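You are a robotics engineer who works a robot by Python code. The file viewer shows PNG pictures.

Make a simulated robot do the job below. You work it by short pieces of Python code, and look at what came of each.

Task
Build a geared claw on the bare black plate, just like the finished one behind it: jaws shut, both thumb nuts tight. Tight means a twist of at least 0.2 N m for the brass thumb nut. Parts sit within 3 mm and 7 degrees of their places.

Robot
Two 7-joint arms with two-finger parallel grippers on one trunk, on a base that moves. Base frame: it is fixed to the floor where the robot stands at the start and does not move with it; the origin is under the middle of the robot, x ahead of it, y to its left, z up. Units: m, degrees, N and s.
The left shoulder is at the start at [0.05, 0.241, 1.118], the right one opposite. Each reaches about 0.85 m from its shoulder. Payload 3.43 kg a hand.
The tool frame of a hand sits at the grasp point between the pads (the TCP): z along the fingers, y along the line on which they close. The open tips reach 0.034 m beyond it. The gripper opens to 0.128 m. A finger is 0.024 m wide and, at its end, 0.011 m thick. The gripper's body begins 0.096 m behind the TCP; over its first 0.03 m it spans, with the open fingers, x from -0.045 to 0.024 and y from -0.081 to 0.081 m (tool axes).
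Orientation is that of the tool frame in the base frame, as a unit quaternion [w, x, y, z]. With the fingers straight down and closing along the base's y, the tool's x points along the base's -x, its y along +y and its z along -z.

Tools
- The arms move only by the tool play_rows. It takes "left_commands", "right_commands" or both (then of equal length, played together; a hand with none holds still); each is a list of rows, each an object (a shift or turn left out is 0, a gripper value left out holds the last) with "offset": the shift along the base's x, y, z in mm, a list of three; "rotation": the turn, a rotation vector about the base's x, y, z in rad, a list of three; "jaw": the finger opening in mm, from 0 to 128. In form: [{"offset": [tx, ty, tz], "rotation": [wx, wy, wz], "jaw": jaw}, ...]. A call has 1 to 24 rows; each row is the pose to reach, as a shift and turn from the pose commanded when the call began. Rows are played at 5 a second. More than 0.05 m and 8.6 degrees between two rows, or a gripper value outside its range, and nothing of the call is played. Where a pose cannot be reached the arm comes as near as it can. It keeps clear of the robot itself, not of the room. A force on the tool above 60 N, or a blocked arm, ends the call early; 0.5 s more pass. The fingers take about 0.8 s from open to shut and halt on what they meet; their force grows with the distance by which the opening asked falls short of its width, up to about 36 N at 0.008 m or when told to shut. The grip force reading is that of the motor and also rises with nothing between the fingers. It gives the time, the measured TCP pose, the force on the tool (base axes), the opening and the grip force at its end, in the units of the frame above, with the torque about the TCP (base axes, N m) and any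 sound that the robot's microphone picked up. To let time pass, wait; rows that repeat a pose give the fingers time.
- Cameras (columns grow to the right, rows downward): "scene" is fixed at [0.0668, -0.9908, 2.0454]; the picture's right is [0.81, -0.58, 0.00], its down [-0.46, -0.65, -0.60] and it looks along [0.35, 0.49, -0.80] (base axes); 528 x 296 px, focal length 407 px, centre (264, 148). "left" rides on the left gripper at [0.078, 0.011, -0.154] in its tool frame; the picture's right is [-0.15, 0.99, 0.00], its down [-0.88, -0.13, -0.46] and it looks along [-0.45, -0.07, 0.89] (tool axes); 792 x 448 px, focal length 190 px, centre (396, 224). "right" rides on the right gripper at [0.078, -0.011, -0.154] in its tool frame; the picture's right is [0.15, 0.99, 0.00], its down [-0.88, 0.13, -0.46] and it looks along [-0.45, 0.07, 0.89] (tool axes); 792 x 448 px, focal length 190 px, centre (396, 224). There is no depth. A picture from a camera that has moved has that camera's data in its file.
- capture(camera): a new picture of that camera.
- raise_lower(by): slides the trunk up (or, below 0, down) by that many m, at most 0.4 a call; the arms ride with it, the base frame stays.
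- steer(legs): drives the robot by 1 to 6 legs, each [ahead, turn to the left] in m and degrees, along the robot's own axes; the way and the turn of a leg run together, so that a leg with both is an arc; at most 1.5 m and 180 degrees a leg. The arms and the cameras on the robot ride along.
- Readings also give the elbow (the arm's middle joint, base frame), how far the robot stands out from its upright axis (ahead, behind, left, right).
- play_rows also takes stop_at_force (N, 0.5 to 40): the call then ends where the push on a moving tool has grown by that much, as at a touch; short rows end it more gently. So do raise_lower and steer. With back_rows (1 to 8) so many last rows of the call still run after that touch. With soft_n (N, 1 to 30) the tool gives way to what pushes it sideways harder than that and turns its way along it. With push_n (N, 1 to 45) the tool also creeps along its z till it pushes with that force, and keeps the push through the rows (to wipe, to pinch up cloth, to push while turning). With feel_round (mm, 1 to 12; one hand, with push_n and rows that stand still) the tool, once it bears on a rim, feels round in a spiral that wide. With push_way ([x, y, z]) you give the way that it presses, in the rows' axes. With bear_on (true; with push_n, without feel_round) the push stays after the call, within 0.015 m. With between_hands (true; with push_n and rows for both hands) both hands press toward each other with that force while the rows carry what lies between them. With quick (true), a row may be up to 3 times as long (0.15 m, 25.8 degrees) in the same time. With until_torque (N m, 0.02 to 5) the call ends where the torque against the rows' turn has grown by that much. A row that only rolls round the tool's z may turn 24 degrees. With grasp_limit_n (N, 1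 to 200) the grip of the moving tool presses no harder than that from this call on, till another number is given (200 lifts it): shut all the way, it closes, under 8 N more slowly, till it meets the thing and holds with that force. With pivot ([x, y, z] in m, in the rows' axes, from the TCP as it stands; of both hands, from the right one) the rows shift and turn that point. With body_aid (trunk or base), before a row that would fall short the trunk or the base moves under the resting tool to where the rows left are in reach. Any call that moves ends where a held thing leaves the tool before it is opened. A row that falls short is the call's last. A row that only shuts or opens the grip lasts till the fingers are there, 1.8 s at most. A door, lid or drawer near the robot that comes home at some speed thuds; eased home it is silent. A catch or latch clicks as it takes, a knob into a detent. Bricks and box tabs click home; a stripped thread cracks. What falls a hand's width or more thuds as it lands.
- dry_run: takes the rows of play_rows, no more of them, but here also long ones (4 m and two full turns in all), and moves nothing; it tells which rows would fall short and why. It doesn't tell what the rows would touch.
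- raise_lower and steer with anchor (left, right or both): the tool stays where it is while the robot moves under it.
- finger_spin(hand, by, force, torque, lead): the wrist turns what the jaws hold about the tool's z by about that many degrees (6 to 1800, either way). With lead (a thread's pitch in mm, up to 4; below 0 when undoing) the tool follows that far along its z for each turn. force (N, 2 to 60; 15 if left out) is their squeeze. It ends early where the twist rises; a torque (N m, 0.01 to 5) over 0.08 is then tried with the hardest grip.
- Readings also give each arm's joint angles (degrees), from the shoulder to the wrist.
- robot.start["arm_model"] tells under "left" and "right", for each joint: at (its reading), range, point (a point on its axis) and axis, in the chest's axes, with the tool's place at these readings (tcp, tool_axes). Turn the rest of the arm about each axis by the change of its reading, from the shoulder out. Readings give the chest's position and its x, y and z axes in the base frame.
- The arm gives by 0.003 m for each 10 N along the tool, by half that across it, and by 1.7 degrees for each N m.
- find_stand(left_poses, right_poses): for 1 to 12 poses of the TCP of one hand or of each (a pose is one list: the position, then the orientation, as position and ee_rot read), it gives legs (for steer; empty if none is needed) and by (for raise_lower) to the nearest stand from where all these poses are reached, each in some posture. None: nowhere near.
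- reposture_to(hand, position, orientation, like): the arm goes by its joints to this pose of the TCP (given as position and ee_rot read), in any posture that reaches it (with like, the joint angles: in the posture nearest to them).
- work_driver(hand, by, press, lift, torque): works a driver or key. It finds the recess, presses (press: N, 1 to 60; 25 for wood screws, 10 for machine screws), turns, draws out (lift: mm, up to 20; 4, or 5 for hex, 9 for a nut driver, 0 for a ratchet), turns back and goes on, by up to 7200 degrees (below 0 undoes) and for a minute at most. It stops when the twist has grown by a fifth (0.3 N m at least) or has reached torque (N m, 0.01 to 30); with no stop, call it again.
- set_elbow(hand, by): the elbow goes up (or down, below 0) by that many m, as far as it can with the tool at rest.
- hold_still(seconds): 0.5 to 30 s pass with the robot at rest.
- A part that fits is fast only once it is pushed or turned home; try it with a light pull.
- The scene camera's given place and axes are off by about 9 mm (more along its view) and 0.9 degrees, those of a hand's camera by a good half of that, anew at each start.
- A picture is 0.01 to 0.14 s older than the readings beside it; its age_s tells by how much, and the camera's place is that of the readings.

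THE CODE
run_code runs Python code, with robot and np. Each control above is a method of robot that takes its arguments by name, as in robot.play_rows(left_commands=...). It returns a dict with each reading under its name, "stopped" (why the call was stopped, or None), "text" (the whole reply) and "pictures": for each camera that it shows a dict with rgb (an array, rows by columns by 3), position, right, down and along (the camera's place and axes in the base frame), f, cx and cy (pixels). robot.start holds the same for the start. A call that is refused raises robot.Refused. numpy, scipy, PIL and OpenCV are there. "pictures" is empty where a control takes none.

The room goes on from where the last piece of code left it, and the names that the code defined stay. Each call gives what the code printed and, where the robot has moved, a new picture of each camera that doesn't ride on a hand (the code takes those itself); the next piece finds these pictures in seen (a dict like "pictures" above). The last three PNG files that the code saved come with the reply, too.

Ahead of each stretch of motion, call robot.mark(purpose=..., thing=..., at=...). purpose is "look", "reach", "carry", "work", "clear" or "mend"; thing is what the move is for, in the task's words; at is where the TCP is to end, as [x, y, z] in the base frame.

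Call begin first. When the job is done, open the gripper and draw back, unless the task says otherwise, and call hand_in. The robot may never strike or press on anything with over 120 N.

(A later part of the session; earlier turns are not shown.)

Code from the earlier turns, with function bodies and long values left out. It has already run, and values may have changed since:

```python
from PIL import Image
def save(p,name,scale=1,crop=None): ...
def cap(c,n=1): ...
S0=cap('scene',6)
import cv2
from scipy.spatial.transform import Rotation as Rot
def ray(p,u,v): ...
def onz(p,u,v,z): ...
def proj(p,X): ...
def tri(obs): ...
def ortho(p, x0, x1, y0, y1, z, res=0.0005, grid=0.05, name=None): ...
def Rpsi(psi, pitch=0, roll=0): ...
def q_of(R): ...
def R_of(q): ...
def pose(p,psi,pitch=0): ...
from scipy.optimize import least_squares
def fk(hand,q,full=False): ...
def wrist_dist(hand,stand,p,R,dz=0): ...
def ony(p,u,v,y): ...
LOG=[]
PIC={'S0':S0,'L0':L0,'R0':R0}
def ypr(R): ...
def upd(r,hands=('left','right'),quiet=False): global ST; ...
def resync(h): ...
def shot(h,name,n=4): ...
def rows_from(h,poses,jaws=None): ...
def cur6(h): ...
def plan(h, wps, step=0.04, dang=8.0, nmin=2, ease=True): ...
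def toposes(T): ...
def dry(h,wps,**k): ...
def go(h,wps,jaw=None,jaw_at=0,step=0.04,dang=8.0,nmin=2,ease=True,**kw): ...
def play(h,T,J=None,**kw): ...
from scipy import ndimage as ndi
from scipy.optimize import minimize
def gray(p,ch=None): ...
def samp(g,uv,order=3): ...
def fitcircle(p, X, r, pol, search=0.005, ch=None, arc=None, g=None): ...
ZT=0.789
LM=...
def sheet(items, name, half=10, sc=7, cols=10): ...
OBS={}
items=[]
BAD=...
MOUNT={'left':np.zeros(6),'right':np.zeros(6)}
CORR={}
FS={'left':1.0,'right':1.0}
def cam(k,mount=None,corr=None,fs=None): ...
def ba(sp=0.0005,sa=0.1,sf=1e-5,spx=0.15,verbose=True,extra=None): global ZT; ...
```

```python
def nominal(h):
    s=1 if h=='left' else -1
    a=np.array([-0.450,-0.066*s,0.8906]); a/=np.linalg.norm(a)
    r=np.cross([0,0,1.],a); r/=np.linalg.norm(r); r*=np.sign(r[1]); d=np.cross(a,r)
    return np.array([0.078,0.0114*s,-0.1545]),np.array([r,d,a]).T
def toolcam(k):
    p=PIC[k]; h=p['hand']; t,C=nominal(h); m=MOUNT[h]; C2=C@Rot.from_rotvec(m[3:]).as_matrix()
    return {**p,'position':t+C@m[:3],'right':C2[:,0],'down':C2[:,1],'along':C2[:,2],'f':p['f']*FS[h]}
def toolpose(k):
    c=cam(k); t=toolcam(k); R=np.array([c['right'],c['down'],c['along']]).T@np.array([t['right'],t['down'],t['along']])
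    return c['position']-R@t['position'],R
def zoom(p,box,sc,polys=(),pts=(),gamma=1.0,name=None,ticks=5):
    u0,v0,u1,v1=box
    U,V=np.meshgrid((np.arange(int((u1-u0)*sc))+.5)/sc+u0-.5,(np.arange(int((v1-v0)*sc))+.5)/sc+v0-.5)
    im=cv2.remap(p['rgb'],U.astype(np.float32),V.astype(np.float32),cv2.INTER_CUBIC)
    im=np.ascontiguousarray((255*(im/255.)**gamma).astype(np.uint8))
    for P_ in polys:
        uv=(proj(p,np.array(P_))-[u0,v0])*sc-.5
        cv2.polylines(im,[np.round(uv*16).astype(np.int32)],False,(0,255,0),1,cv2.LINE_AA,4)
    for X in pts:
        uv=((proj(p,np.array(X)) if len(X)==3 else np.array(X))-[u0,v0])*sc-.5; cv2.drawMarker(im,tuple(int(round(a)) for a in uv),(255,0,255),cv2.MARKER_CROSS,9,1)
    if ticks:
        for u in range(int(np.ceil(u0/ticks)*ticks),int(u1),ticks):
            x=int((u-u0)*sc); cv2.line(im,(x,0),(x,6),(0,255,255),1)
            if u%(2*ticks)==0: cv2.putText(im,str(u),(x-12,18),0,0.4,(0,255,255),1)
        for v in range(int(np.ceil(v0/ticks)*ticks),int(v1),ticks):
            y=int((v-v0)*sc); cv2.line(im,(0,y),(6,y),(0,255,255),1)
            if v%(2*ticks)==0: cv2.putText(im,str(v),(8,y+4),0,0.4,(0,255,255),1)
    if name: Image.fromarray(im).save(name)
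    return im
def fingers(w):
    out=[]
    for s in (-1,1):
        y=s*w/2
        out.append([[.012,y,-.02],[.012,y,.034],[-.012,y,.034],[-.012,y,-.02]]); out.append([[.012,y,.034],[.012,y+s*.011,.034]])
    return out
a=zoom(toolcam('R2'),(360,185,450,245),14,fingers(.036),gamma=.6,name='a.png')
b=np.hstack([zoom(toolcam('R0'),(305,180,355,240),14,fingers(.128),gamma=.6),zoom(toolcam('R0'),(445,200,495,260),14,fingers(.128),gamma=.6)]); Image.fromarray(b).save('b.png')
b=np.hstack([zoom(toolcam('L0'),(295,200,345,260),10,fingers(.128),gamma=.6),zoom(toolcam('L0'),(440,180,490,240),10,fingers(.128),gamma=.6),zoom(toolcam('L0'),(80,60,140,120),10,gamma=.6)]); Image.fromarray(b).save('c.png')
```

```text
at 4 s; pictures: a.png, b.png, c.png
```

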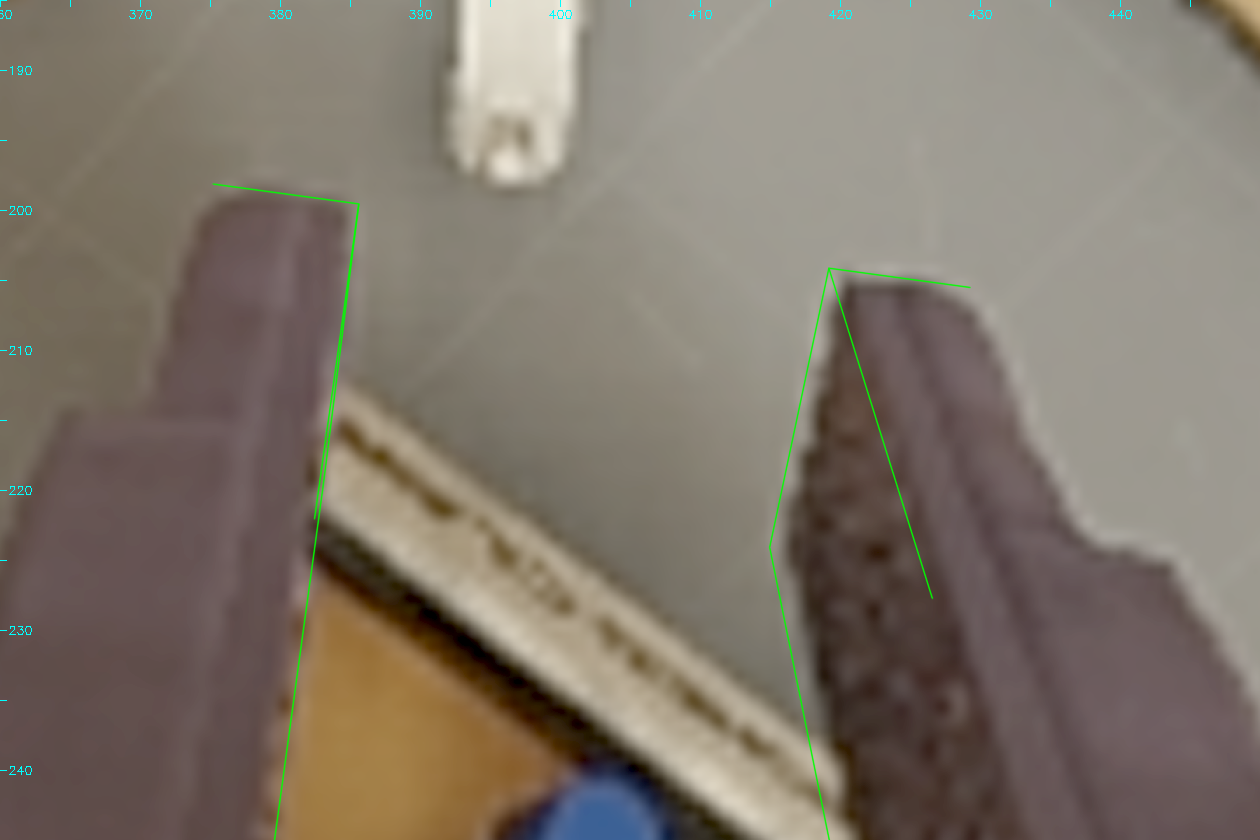

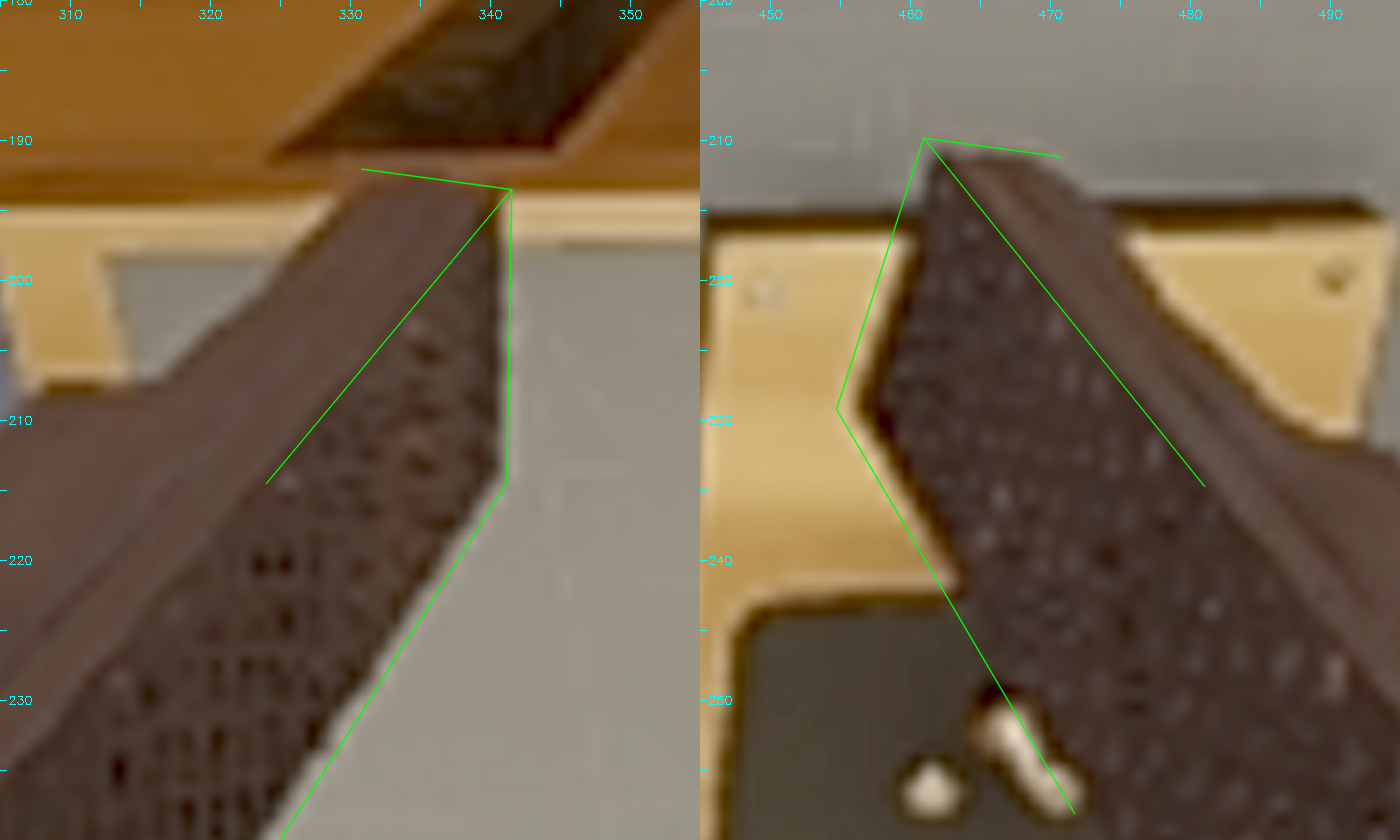

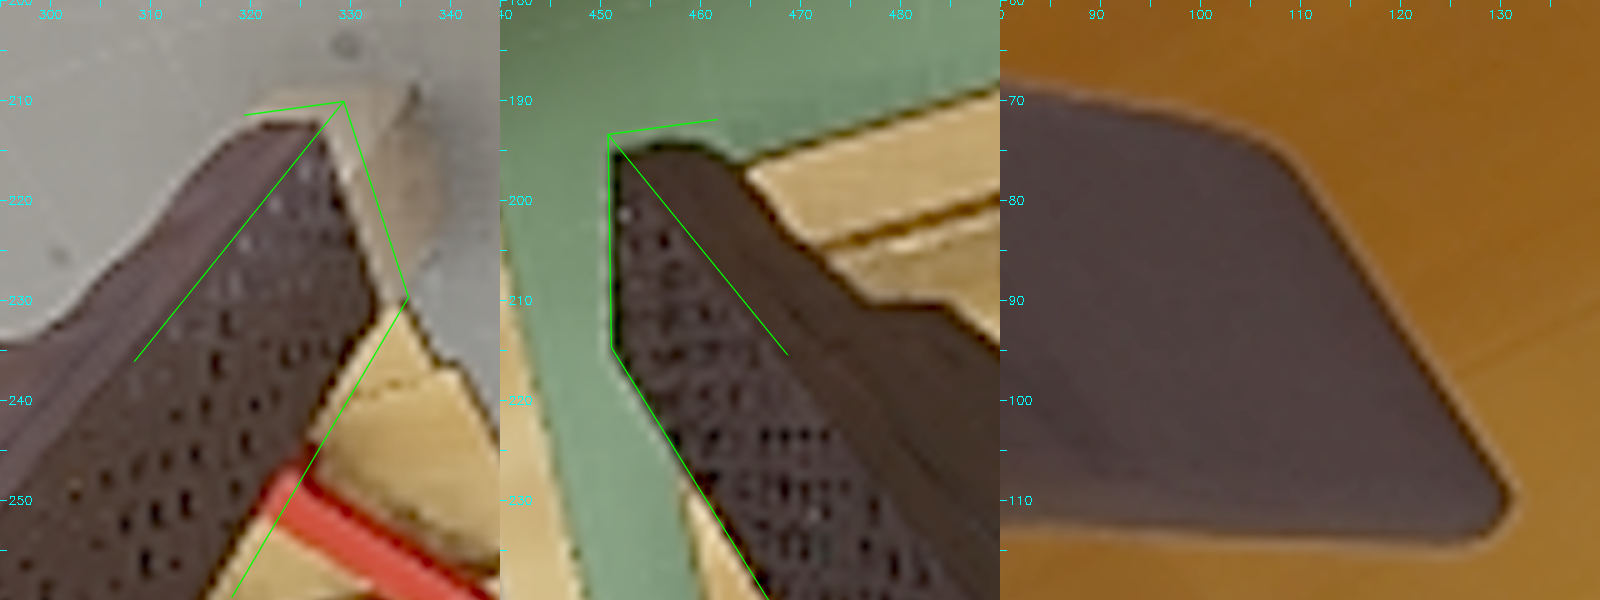

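```python
FOBS=[('right',.0359,[(1,-1,385.0,199.8),(1,1,420.1,205.0),(-1,1,415.9,224.2)]),
('right',.1279,[(1,-1,340.9,193.8),(-1,-1,340.7,214.2),(1,1,461.7,210.8),(-1,1,456.1,229.5)]),
('left',.128,[(1,-1,327.0,212.3),(-1,-1,333.0,231.0),(1,1,451.0,195.0),(-1,1,450.9,215.6)])]
def fres(M,g=0.0006,a=0.0116):
    out=[]
    for h,w,ob in FOBS:
        t,C=nominal(h); m=M[h]; C2=C@Rot.from_rotvec(m[3:]).as_matrix()
        p={'position':t+C@m[:3],'right':C2[:,0],'down':C2[:,1],'along':C2[:,2],'f':190.1*FS[h],'cx':396,'cy':224}
        for sx,sy,u,v in ob: out+=list(proj(p,[sx*a,sy*(w/2+g),0.034])-[u,v])
    return np.array(out)
def extra(X,zt,M): return fres(M)/0.5
ba(0.0007,0.1,verbose=2,extra=extra); print(fres(MOUNT).round(1))
im=ortho(cam('R2'),0.63,0.70,-0.10,-0.03,LM['link2h'][0][2],res=0.0001,grid=0.01,name='a.png')
```

```text
cost 51.3 n 109 ZT 0.7818 +- 0.0011 F {'left': np.float64(0.9999999869008889), 'right': np.float64(0.999999994971156)}
left [ 7.44 -4.93  2.48] [-0.047 -0.081 -0.151] +- [0.46 0.6  0.66] [0.151 0.102 0.107]
right [-5.58 -1.54 -1.04] [0.448 0.05  0.05 ] +- [0.41 0.42 0.67] [0.104 0.098 0.103]
L0 [ 0.32 -0.15 -0.09] [-0.037 -0.053  0.027] n 12 rms 0.07 []
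R0 [-0.07  0.27 -0.25] [ 0.017 -0.027 -0.008] n 15 rms 0.1 []
L1 [-0.08 -0.14  0.47] [-0.05  -0.004 -0.012] n 11 rms 0.05 []
R1 [-0.53 -0.29  0.27] [0.006 0.093 0.051] n 18 rms 0.05 []
R2 [ 0.37  0.31 -0.41] [-0.02   0.003 -0.048] n 11 rms 0.05 []
sp1 [ 0.5021 -0.1235  0.7818] [0.7 0.6 1.1]
sp2 [ 0.4253 -0.0989  0.7818] [0.6 0.5 1.1]
sp3 [ 0.5468 -0.2136  0.7818] [0.8 0.7 1.1]
sp4 [ 0.6008 -0.2713  0.7818] [0.9 0.8 1.1]
sp5 [0.4278 0.2057 0.7818] [0.7 0.8 1.1]
sp6 [ 0.4949 -0.4962  0.7818] [1.1 1.3 1.1]
sp7 [ 0.51   -0.5911  0.7818] [1.2 1.6 1.1]
sp8 [ 0.5864 -0.6123  0.7818] [1.4 1.8 1.1]
link2h [ 0.6508 -0.0776  0.7899] [0.8 0.6 1.2]
linkRh [ 0.4574 -0.4961  0.7904] [1.  1.5 1.4]
gearRh [ 0.5767 -0.571   0.79  ] [1.3 1.8 1.5]
gearLh [0.3697 0.3355 0.7902] [0.9 1.1 1.2]
nutAh [0.3789 0.221  0.7958] [0.8 0.8 1.1]
nutBh [0.4503 0.2804 0.8043] [0.8 1.  1.2]
pGL [0.5435 0.0347 0.8133] [0.6 0.5 1. ]
pGR [0.549  0.0026 0.8136] [0.6 0.5 1. ]
pLL [0.5108 0.0248 0.8136] [0.6 0.5 1. ]
pLR [0.5148 0.001  0.8134] [0.6 0.5 1. ]
[ 0.2  0.2 -0.1 -0.2 -0.1  0.  -0.2  0.1 -0.3  0.1  0.4 -0.2 -0.2 -0.   0.  -0.5  0.5 -0.1 -0.3  0.1  0.1  0.2]
at 4 s; pictures: a.png
```

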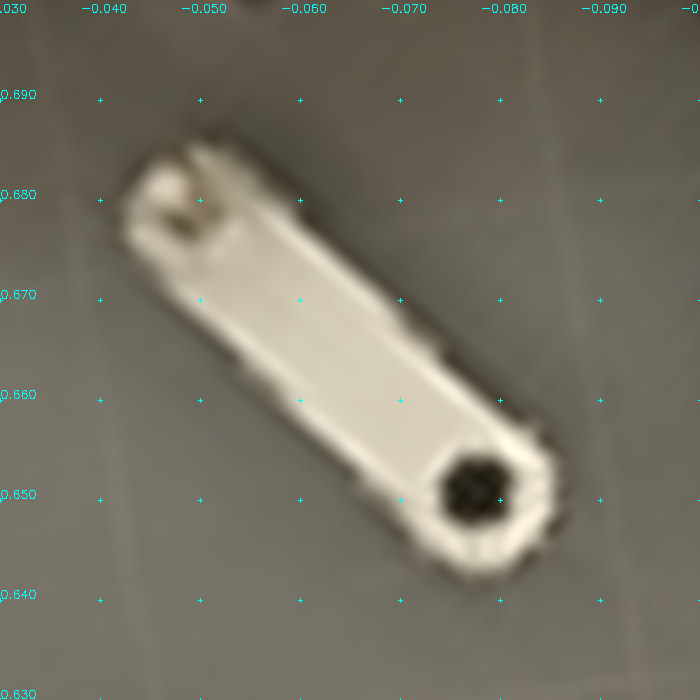

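```python
def off(k):
    p,R=toolpose(k); c=PIC[k]['cmd']; d=ypr(R)-ypr(c[1]); d=(d+180)%360-180
    print(k,'vision tcp',p.round(4),ypr(R).round(2),'vis-cmd mm',((p-c[0])*1000).round(2),'deg',d.round(2),'vis-read',((p-PIC[k]['tcp'])*1000).round(2)); return np.r_[p-c[0],d]
for k in ['R0','R1','R2']: d=off(k)
tgt=np.array([0.6661,-0.0618,0.838])-d[:3]
go('right',[[*tgt,46]],jaw=30,step=0.03)
shot('right','R3')
def detect(k,names=None,search=0.003,thr=0.9,show=True):
    c=cam(k); g=gray(c); items=[]
    for n in (names or [n for n in LM if n not in GONE]):
        X,r,pol=LM[n][:3]
        if (np.array(X)-c['position'])@c['along']<0.03: continue
        uv=proj(c,X)
        if not(6<uv[0]<786 and 6<uv[1]<442) or hidden(k,X): continue
        uv,s,C=fitcircle(c,X,r,pol,search,g=g if len(LM[n])<4 else gray(c,LM[n][3]))
        if s>thr and (k,n) not in BAD: OBS[(k,n)]=uv; items.append((f'{k} {n} {s:.1f}',PIC[k],uv))
    if show: sheet(items,'sheet.png')
    return items
def hidden(k,X):
    p,R=toolpose(k); t=toolcam(k)['position']; Y=R.T@(np.array(X)-p); w=PIC[k]['w']
    Q=t+np.linspace(0,1,400)[:,None]*(Y-t)
    body=(Q[:,2]<-0.07)&(Q[:,0]<0.022)&(np.abs(Q[:,1])<0.095)&(Q[:,2]<-0.088)
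    th=np.where(Q[:,2]>-0.005,0.014,0.022)
    fin=(np.abs(Q[:,0])<0.015)&(Q[:,2]<0.036)&(np.abs(Q[:,1])>w/2-0.003)&(np.abs(Q[:,1])<w/2+th)
    return (body|fin).any()
GONE=set()
detect('R3'); save(PIC['R3'],'r.png',2)
```

```text
R0 vision tcp [ 0.3092 -0.207   1.0831] [0.06 0.15 0.16] vis-cmd mm [0.62 1.38 0.79] deg [-0.05  0.26 -0.07] vis-read [0.62 1.38 0.79]
R1 vision tcp [ 0.5028 -0.0763  1.083 ] [18.39  0.01  0.11] vis-cmd mm [-0.79  0.82  2.41] deg [ 0.09 -0.01 -0.  ] vis-read [-0.79  0.82  2.41]
R2 vision tcp [ 0.6636 -0.061   0.9429] [42.13  0.08  0.14] vis-cmd mm [-1.42  2.01  2.92] deg [0.13 0.08 0.14] vis-read [-1.12 -0.29  1.42]
t 5.2 stopped None ["right joints allow a turn about the tool's z of: [330.0, -10.0]"] chest [0.1446, 0.0228, 1.1171]
  right [0.6676, -0.0637, 0.8348] [46.16 -0.13 -0.32] F [-0.2, 0.4, 0.5] T [-0.01, 0.0, -0.03] w 0.0303 gf 0.0 q [-63.3, 140.6, 43.9, 100.3, -72.6, 60.1, -159.8]
   cmd [ 0.6675 -0.0638  0.8351 46.     -0.      0.    ] read-cmd mm [ 0.08  0.11 -0.28]
at 5 s; pictures: scene, sheet.png, r.png
```

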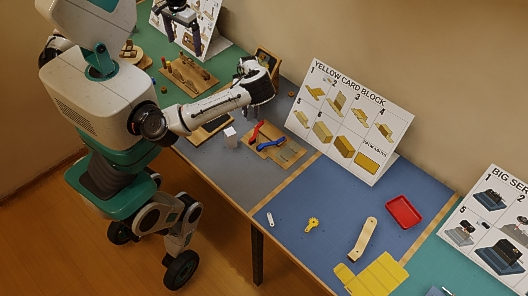

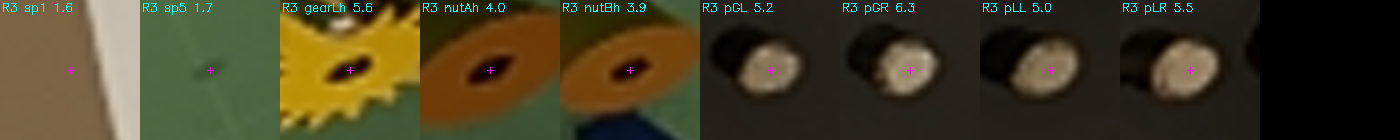

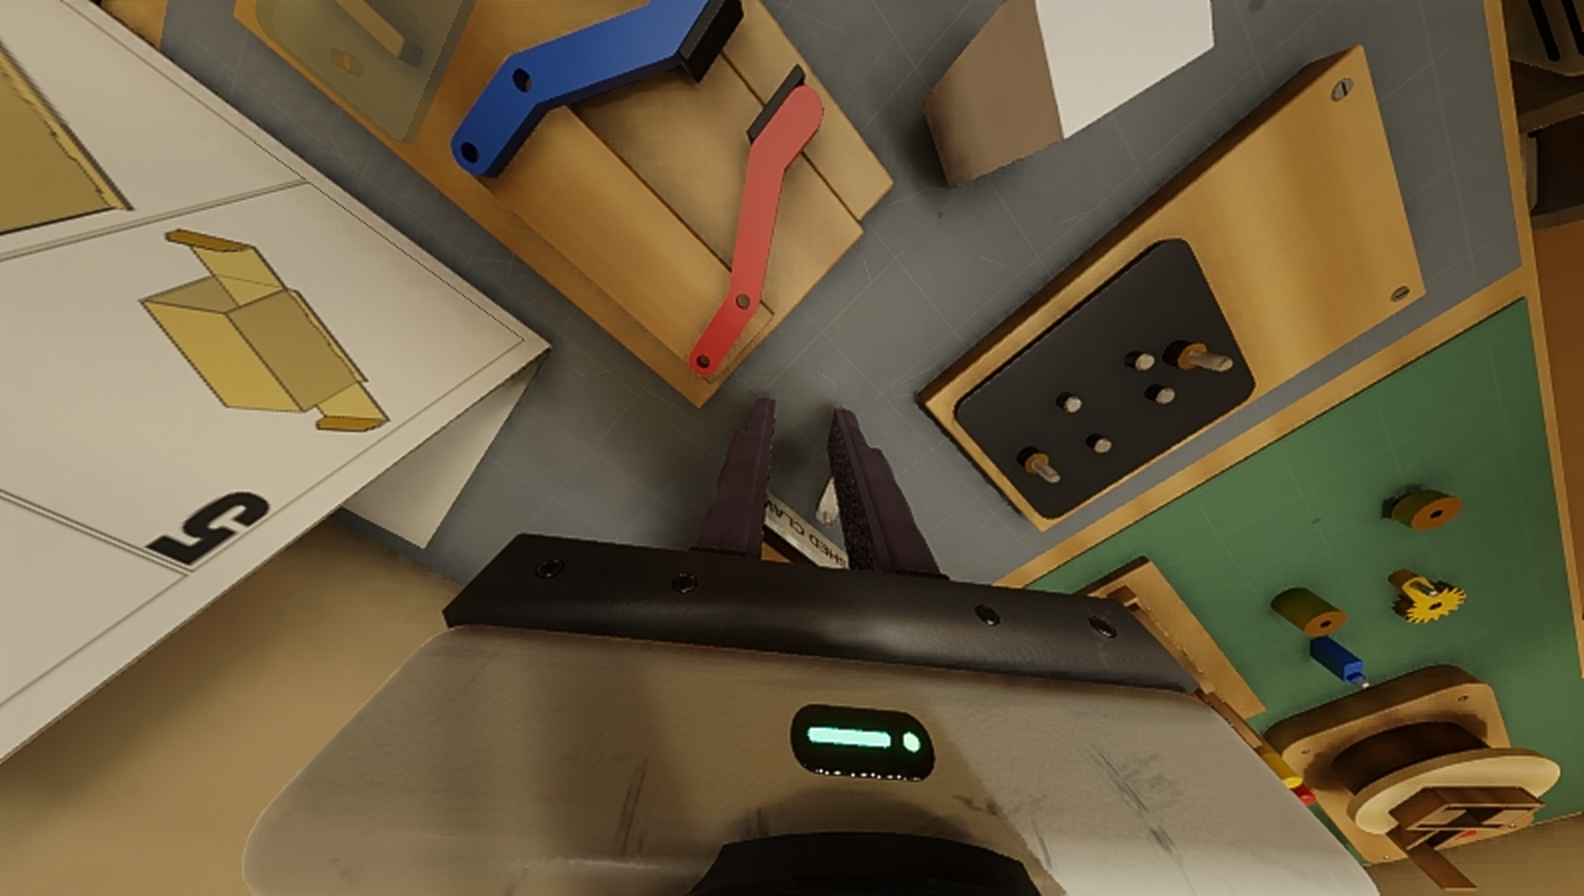

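```python
BAD.add(('R3','sp1')); OBS.pop(('R3','sp1'),None); GONE.add('link2h')
shot('left','L2'); shot('scene','S2'); shot('right','R3b')
print(LOG[-1]['text'])
save(PIC['L2'],'l.png',5,(130,80,400,290)); save(PIC['S2'],'s.png',7,(170,40,330,170)); save(PIC['R3b'],'r.png',8,(340,170,480,300))
print(onz(cam('R3'),826/2,512/2,0.79))
```

```text
t: 5.2
left_position: [0.5479, 0.1987, 1.0607]
left_ee_rot: [0.001, -0.16, 0.987, 0.0]
left_ft_force: [0.8, 0.6, -0.2]
left_torque: [0.0, 0.01, -0.01]
left_gripper_width: 0.128
left_gripper_force: 0.1
left_joint angles: [120.5, 16.6, -97.9, 86.2, 119.0, -93.4, 68.4]
left_elbow: [0.345, 0.4158, 1.2685]
right_position: [0.6676, -0.0637, 0.8348]
right_ee_rot: [0.0, -0.392, 0.92, -0.003]
right_ft_force: [-0.2, 0.4, 0.5]
right_torque: [-0.01, 0.0, -0.03]
right_gripper_width: 0.0303
right_gripper_force: 0.0
right_joint angles: [-63.3, 140.6, 43.9, 100.3, -72.6, 60.1, -159.8]
right_elbow: [0.5398, -0.2945, 1.2149]
right joints allow a turn about the tool's z of: [330.0, -10.0]
trunk travel left (down, up): [-0.289, 0.112]
robot x, y, heading: [0.1471, 0.0236, 18.3]
stands out: [0.52, 0.28, 0.373, 0.502]
chest position: [0.1446, 0.0228, 1.1171]
chest axes: [[0.9491, 0.3149, 0.0], [-0.3149, 0.9491, 0.0], [0.0, 0.0, 1.0]]
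[ 0.69217038 -0.00041484  0.79      ]
at 5 s; pictures: l.png, s.png, r.png
```

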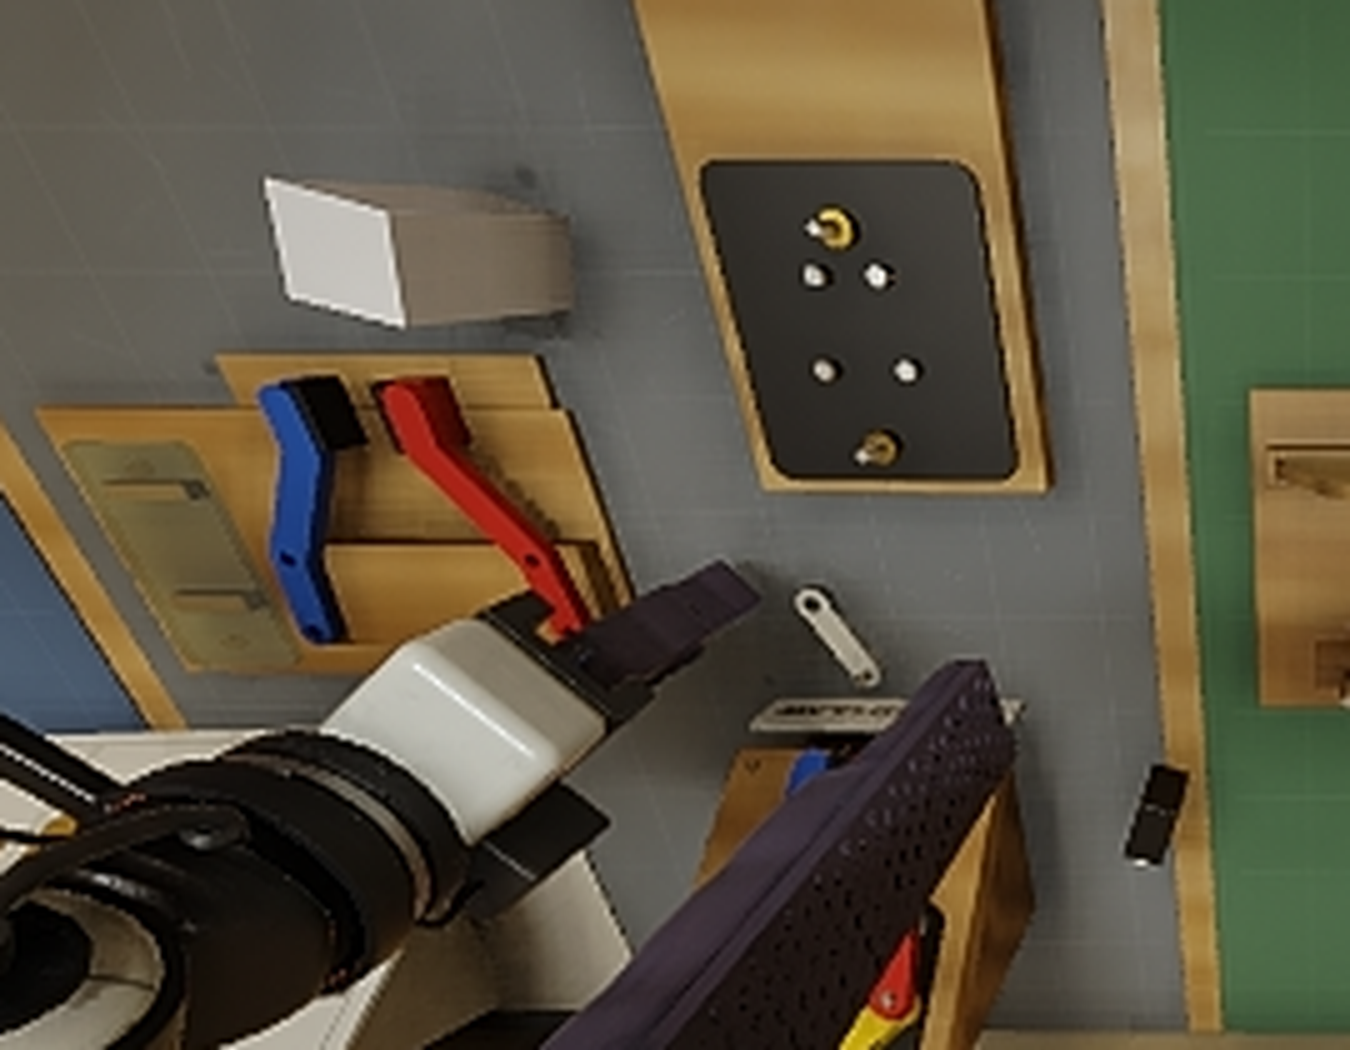

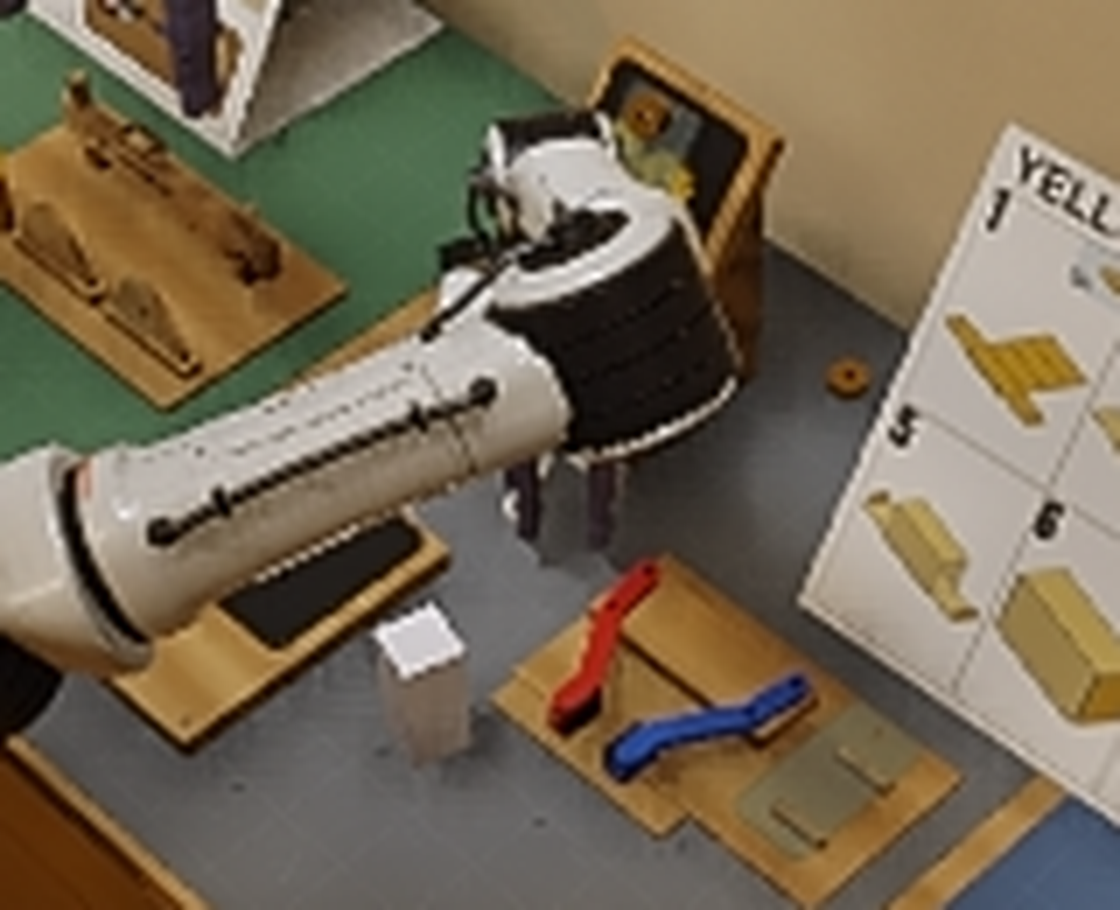

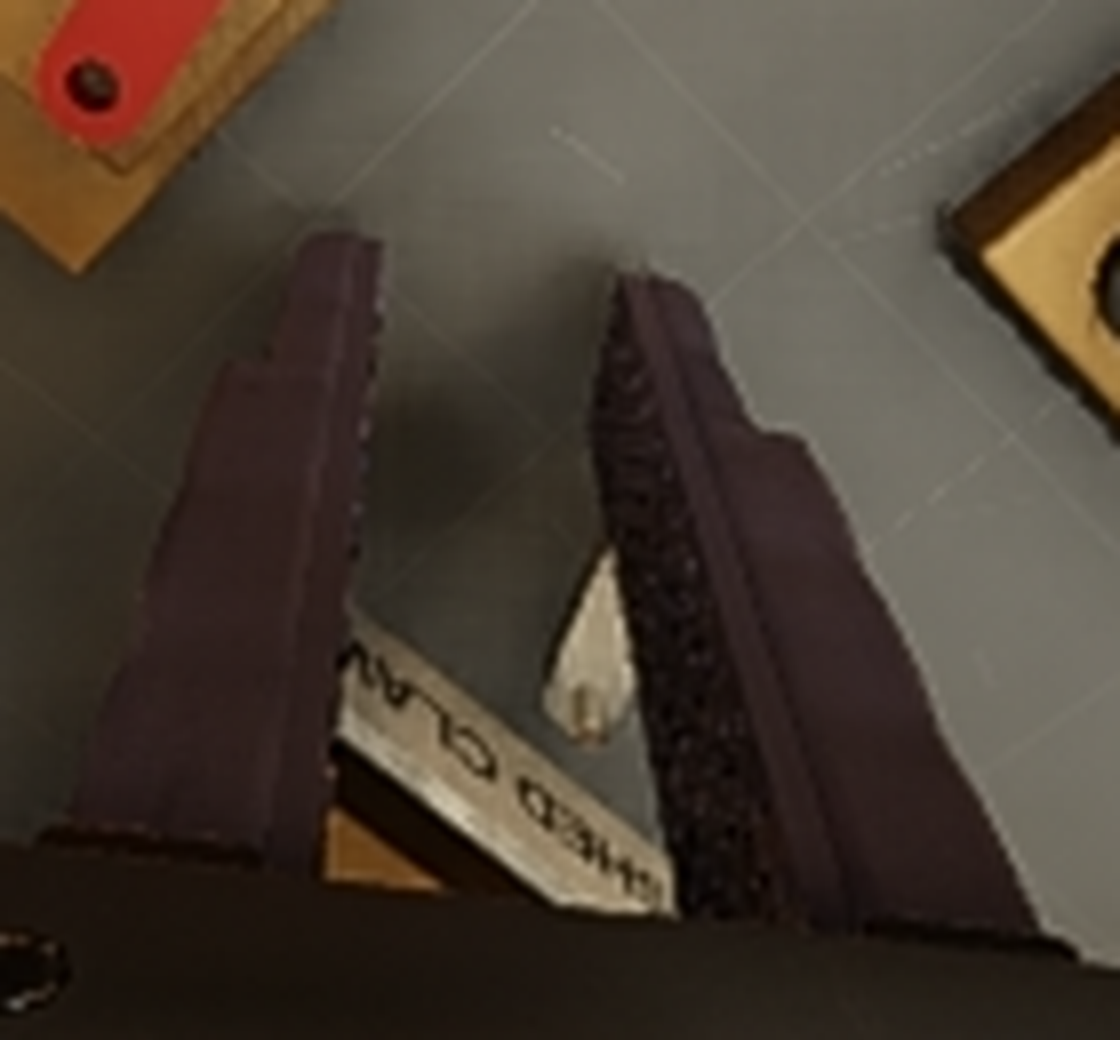

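```python
# more landmarks: jaw holes, board screws, stud tips
def addlm(n,obs,r,pol,ch=None):
    X,e=tri([(cam(k),u,v) for k,u,v in obs]); LM[n]=(X,r,pol) if ch is None else (X,r,pol,ch); print(n,X.round(4),np.abs(e).max())
addlm('redA',[('R2',724/2,332/2),('R3',703/2,361/2)],.003,-1,(1,0,0))
addlm('redB',[('R2',747/2,290/2),('R3',742/2,301/2),('L2',130+532/5,80+560/5)],.003,-1,(1,0,0))
addlm('bluA',[('R2',578/2,211/2),('R3',469/2,152/2),('L2',130+314/5,80+632/5)],.003,-1,(0,0,1))
addlm('bluB',[('R2',610/2,168/2),('R3',521/2,80/2),('L2',130+289/5,80+558/5)],.003,-1,(0,0,1))
addlm('scrR',[('R2',1110/2,128/2),('R3',1342/2,89/2),('L1',517/2,136/2)],.0035,-1,(1,0,-1))
addlm('scrL',[('R2',1186/2,251/2),('R3',1400/2,293/2),('L1',638/2,136/2)],.0035,-1,(1,0,-1))
for n in ['pGL','pGR','pLL','pLR']: LM[n]=(LM[n][0],.0039,1)
it=[]
BAD|={('R1','bluA'),('R1','bluB'),('L0','bluB'),('L0','bluA')}
for k in ['L0','L1','R0','R1','R2','R3']: it+=detect(k,['redA','redB','bluA','bluB','scrR','scrL','pGL','pGR','pLL','pLR'],show=False)
sheet(it,'sheet.png')
ba(0.0006,0.08,verbose=2,extra=extra); d=off('R3')
# scene camera fit
so=[('gearLh',424/3,274/3),('gearRh',940/3,666/3),('link2h',160+538/6,30+556/6),('pGL',160+311/6,30+496/6),('pGR',160+343/6,30+521/6),('pLR',160+299/6,30+545/6),('scrR',160+218/6,30+679/6),('linkRh',816/3,674/3),('sp2',160+264/6,30+735/6),('sp3',160+523/6,30+765/6),('bluA',160+742/6,30+648/6)]
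def scam(x,p=S0):
    C=Rot.from_rotvec(x[3:]).as_matrix()@np.array([p['right'],p['down'],p['along']]).T
    return {**p,'position':p['position']+x[:3],'right':C[:,0],'down':C[:,1],'along':C[:,2]}
o=least_squares(lambda x:np.r_[np.concatenate([proj(scam(x),LM[n][0])-[u,v] for n,u,v in so])/0.3,x[:3]/.007,x[3:]/.01],np.zeros(6)); SX=o.x; print(SX,o.fun.round(1))
SC=scam(SX)
print('red crank pin',tri([(cam('L2'),130+893/5,80+998/5),(SC,225+352/14,40+342/14)]))
print('blue tip',tri([(cam('R2'),300+620/6,140+622/6),(cam('L0'),320+377/5,80+1015/5),(cam('L2'),130+810/5,80+762/5)]))
print('screws',tri([(cam('L0'),320+497/5,80+980/5),(SC,225+232/14,40+664/14)]),tri([(cam('L0'),320+309/5,80+1023/5),(SC,225+472/14,40+845/14),(cam('L2'),130+752/5,80+767/5)]))
print('label corner',tri([(cam('L2'),130+751/5,80+727/5),(cam('L0'),320+291/5,80+992/5),(SC,225+480/14,40+915/14)]))
im=ortho(cam('L2'),0.63,0.73,-0.06,0.04,ZT+.008,res=0.0001,grid=0.01,name='a.png')
```

```text
redA [ 0.6888 -0.1206  0.7979] 0.52
redB [ 0.6535 -0.1313  0.807 ] 0.89
bluA [ 0.706  -0.2359  0.8077] 1.48
bluB [ 0.6719 -0.238   0.8061] 2.0
scrR [ 0.4189 -0.0568  0.7991] 0.86
scrL [0.4009 0.0455 0.7988] 0.62
cost 166.5 n 163 ZT 0.7814 +- 0.0008 F {'left': np.float64(0.99999997111655), 'right': np.float64(0.9999999907088144)}
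left [ 7.48 -5.15  2.43] [-0.104 -0.109 -0.112] +- [0.4  0.52 0.62] [0.123 0.084 0.094]
right [-5.55 -1.17 -0.83] [0.547 0.037 0.099] +- [0.34 0.34 0.63] [0.077 0.078 0.086]
L0 [ 0.04 -0.34 -0.16] [-0.024 -0.052  0.019] n 16 rms 0.14 [('redA', [-0.5, 0.4])]
R0 [-0.25  0.23 -0.04] [-0.005 -0.033 -0.011] n 17 rms 0.11 []
L1 [-0.   -0.18  0.43] [-0.059  0.013 -0.027] n 17 rms 0.17 [('redA', [0.0, -0.9])]
R1 [-0.3  -0.37  0.05] [-0.003  0.111  0.04 ] n 22 rms 0.24 [('redA', [1.0, -1.1])]
R2 [ 0.24 -0.04 -0.54] [-0.024 -0.026 -0.059] n 17 rms 0.14 [('redA', [-0.2, 0.7])]
R3 [0.27 0.71 0.25] [ 0.045 -0.001  0.015] n 14 rms 0.05 []
sp1 [ 0.5018 -0.1239  0.7814] [0.5 0.5 0.8]
sp2 [ 0.425  -0.0991  0.7814] [0.5 0.4 0.8]
sp3 [ 0.5464 -0.214   0.7814] [0.6 0.5 0.8]
sp4 [ 0.6005 -0.2718  0.7814] [0.6 0.6 0.8]
sp5 [0.4279 0.2055 0.7814] [0.6 0.6 0.8]
sp6 [ 0.4943 -0.4967  0.7814] [0.9 1.  0.8]
sp7 [ 0.5093 -0.5917  0.7814] [1.  1.2 0.8]
sp8 [ 0.5856 -0.6128  0.7814] [1.1 1.3 0.8]
link2h [ 0.6507 -0.0781  0.7897] [0.6 0.4 0.9]
linkRh [ 0.4567 -0.4966  0.7901] [0.9 1.2 1.2]
gearRh [ 0.576  -0.5716  0.7896] [1.1 1.5 1.3]
gearLh [0.3699 0.3358 0.7893] [0.7 0.9 0.9]
nutAh [0.379  0.2211 0.7952] [0.6 0.7 0.8]
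nutBh [0.4506 0.2806 0.8034] [0.6 0.7 0.8]
pGL [0.5435 0.0344 0.8129] [0.5 0.4 0.8]
pGR [0.5491 0.0023 0.8132] [0.5 0.4 0.8]
pLL [0.5107 0.0245 0.8129] [0.4 0.4 0.8]
pLR [0.5148 0.0008 0.8129] [0.4 0.4 0.8]
redA [ 0.6896 -0.1199  0.7978] [0.6 0.5 1. ]
redB [ 0.6529 -0.1306  0.81  ] [0.5 0.4 0.9]
bluA [ 0.7047 -0.2342  0.8104] [0.8 0.7 1.2]
bluB [ 0.6708 -0.236   0.8097] [0.7 0.7 1.2]
scrR [ 0.4191 -0.0561  0.7994] [0.5 0.4 0.8]
scrL [0.4017 0.0462 0.7995] [0.5 0.5 0.8]
R3 vision tcp [ 0.667  -0.0634  0.8376] [46.13 -0.02 -0.32] vis-cmd mm [-0.54  0.41  2.49] deg [ 0.13 -0.02 -0.32] vis-read [-0.62  0.3   2.76]
[-0.00013565  0.00598188 -0.00810464 -0.00412635 -0.00493062  0.00212303] [ 0.  -0.7 -0.   0.8 -0.4 -1.4 -0.   0.5 -0.1  0.7  0.5  0.7  0.6  0.5 -0.6 -1.4  0.2  0.7 -0.5  0.9  0.2 -1.1 -0.   0.9 -1.2 -0.4 -0.5  0.2]
red crank pin (array([0.7580564 , 0.07089756, 0.93166567]), [array([-0.02,  0.78]), array([-0.15,  0.34])])
blue tip (array([0.70932294, 0.00410612, 0.84836211]), [array([0.14, 0.75]), array([-0.65, -0.22]), array([0.39, 0.05])])
screws (array([0.7113266 , 0.06886929, 0.83228558]), [array([0.08, 0.16]), array([-0.02,  0.11])]) (array([ 0.72804721, -0.03298097,  0.83119022]), [array([0.39, 0.14]), array([0.05, 0.13]), array([-0.34, -0.14])])
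label corner (array([ 0.72177649, -0.04331209,  0.81214156]), [array([-0.52,  0.92]), array([ 0.37, -0.04]), array([-0.31,  0.5 ])])
at 5 s; pictures: sheet.png, a.png
```

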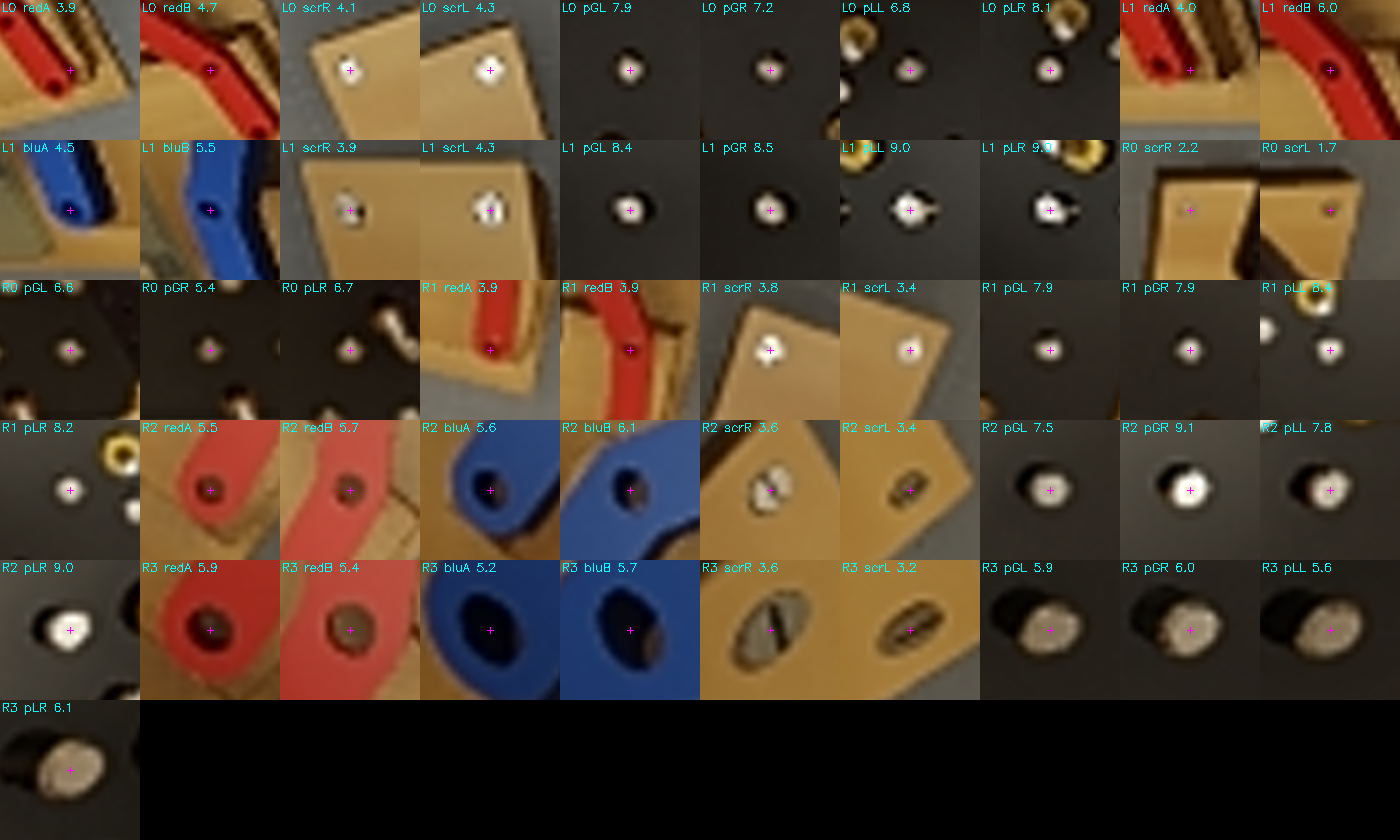

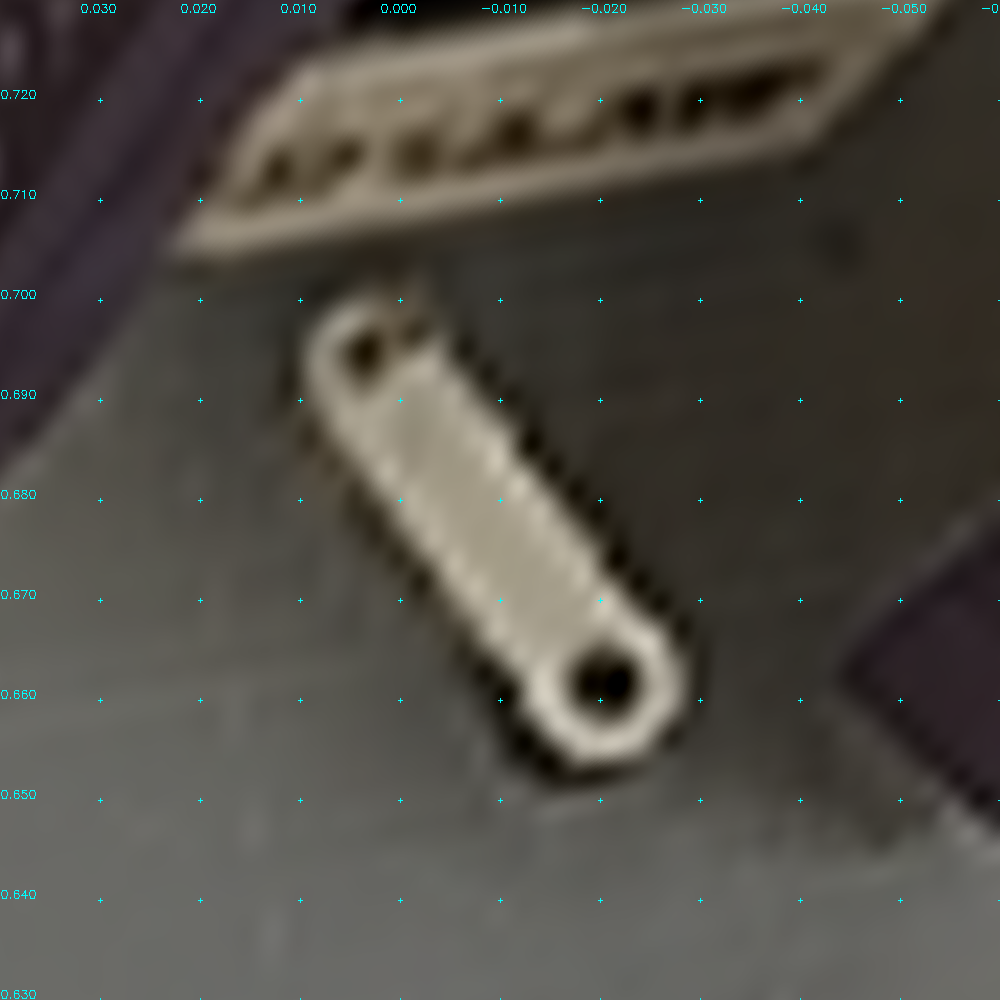

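```python
for k in ('L0','L1'): OBS.pop((k,'redA'),None); BAD.add((k,'redA'))
robot.mark(purpose='reach',thing='white link',at=[0.678,-0.009,0.817])
tgt=np.array([0.6777,-0.0088,0.834])-d[:3]
go('right',[[0.672,-0.03,0.850,40],[*tgt,36]],step=0.022)
shot('right','R4'); detect('R4'); save(PIC['R4'],'r.png',2)
```

```text
t 6.3 stopped None ['right hand out of reach, approached as far as the arm can: row 3 (row 3: joint 1, 2 at its end (1 is at the shoulder); short by 0.005 m and 1.0 degrees)', "right joints allow a turn about the tool's z of: [320.0, -20.0]"] chest [0.1435, 0.0231, 1.1179]
  right [0.6747, -0.0205, 0.8397] [38.17  0.18  0.18] F [-0.3, 0.0, 0.6] T [-0.04, -0.03, 0.01] w 0.0303 gf 0.1 q [-66.6, 146.5, 48.1, 94.7, -70.4, 61.3, -150.8]
   cmd [ 0.6782 -0.0092  0.8315 36.     -0.      0.    ] read-cmd mm [ -3.54 -11.29   8.19]
at 6 s; pictures: scene, sheet.png, r.png
```

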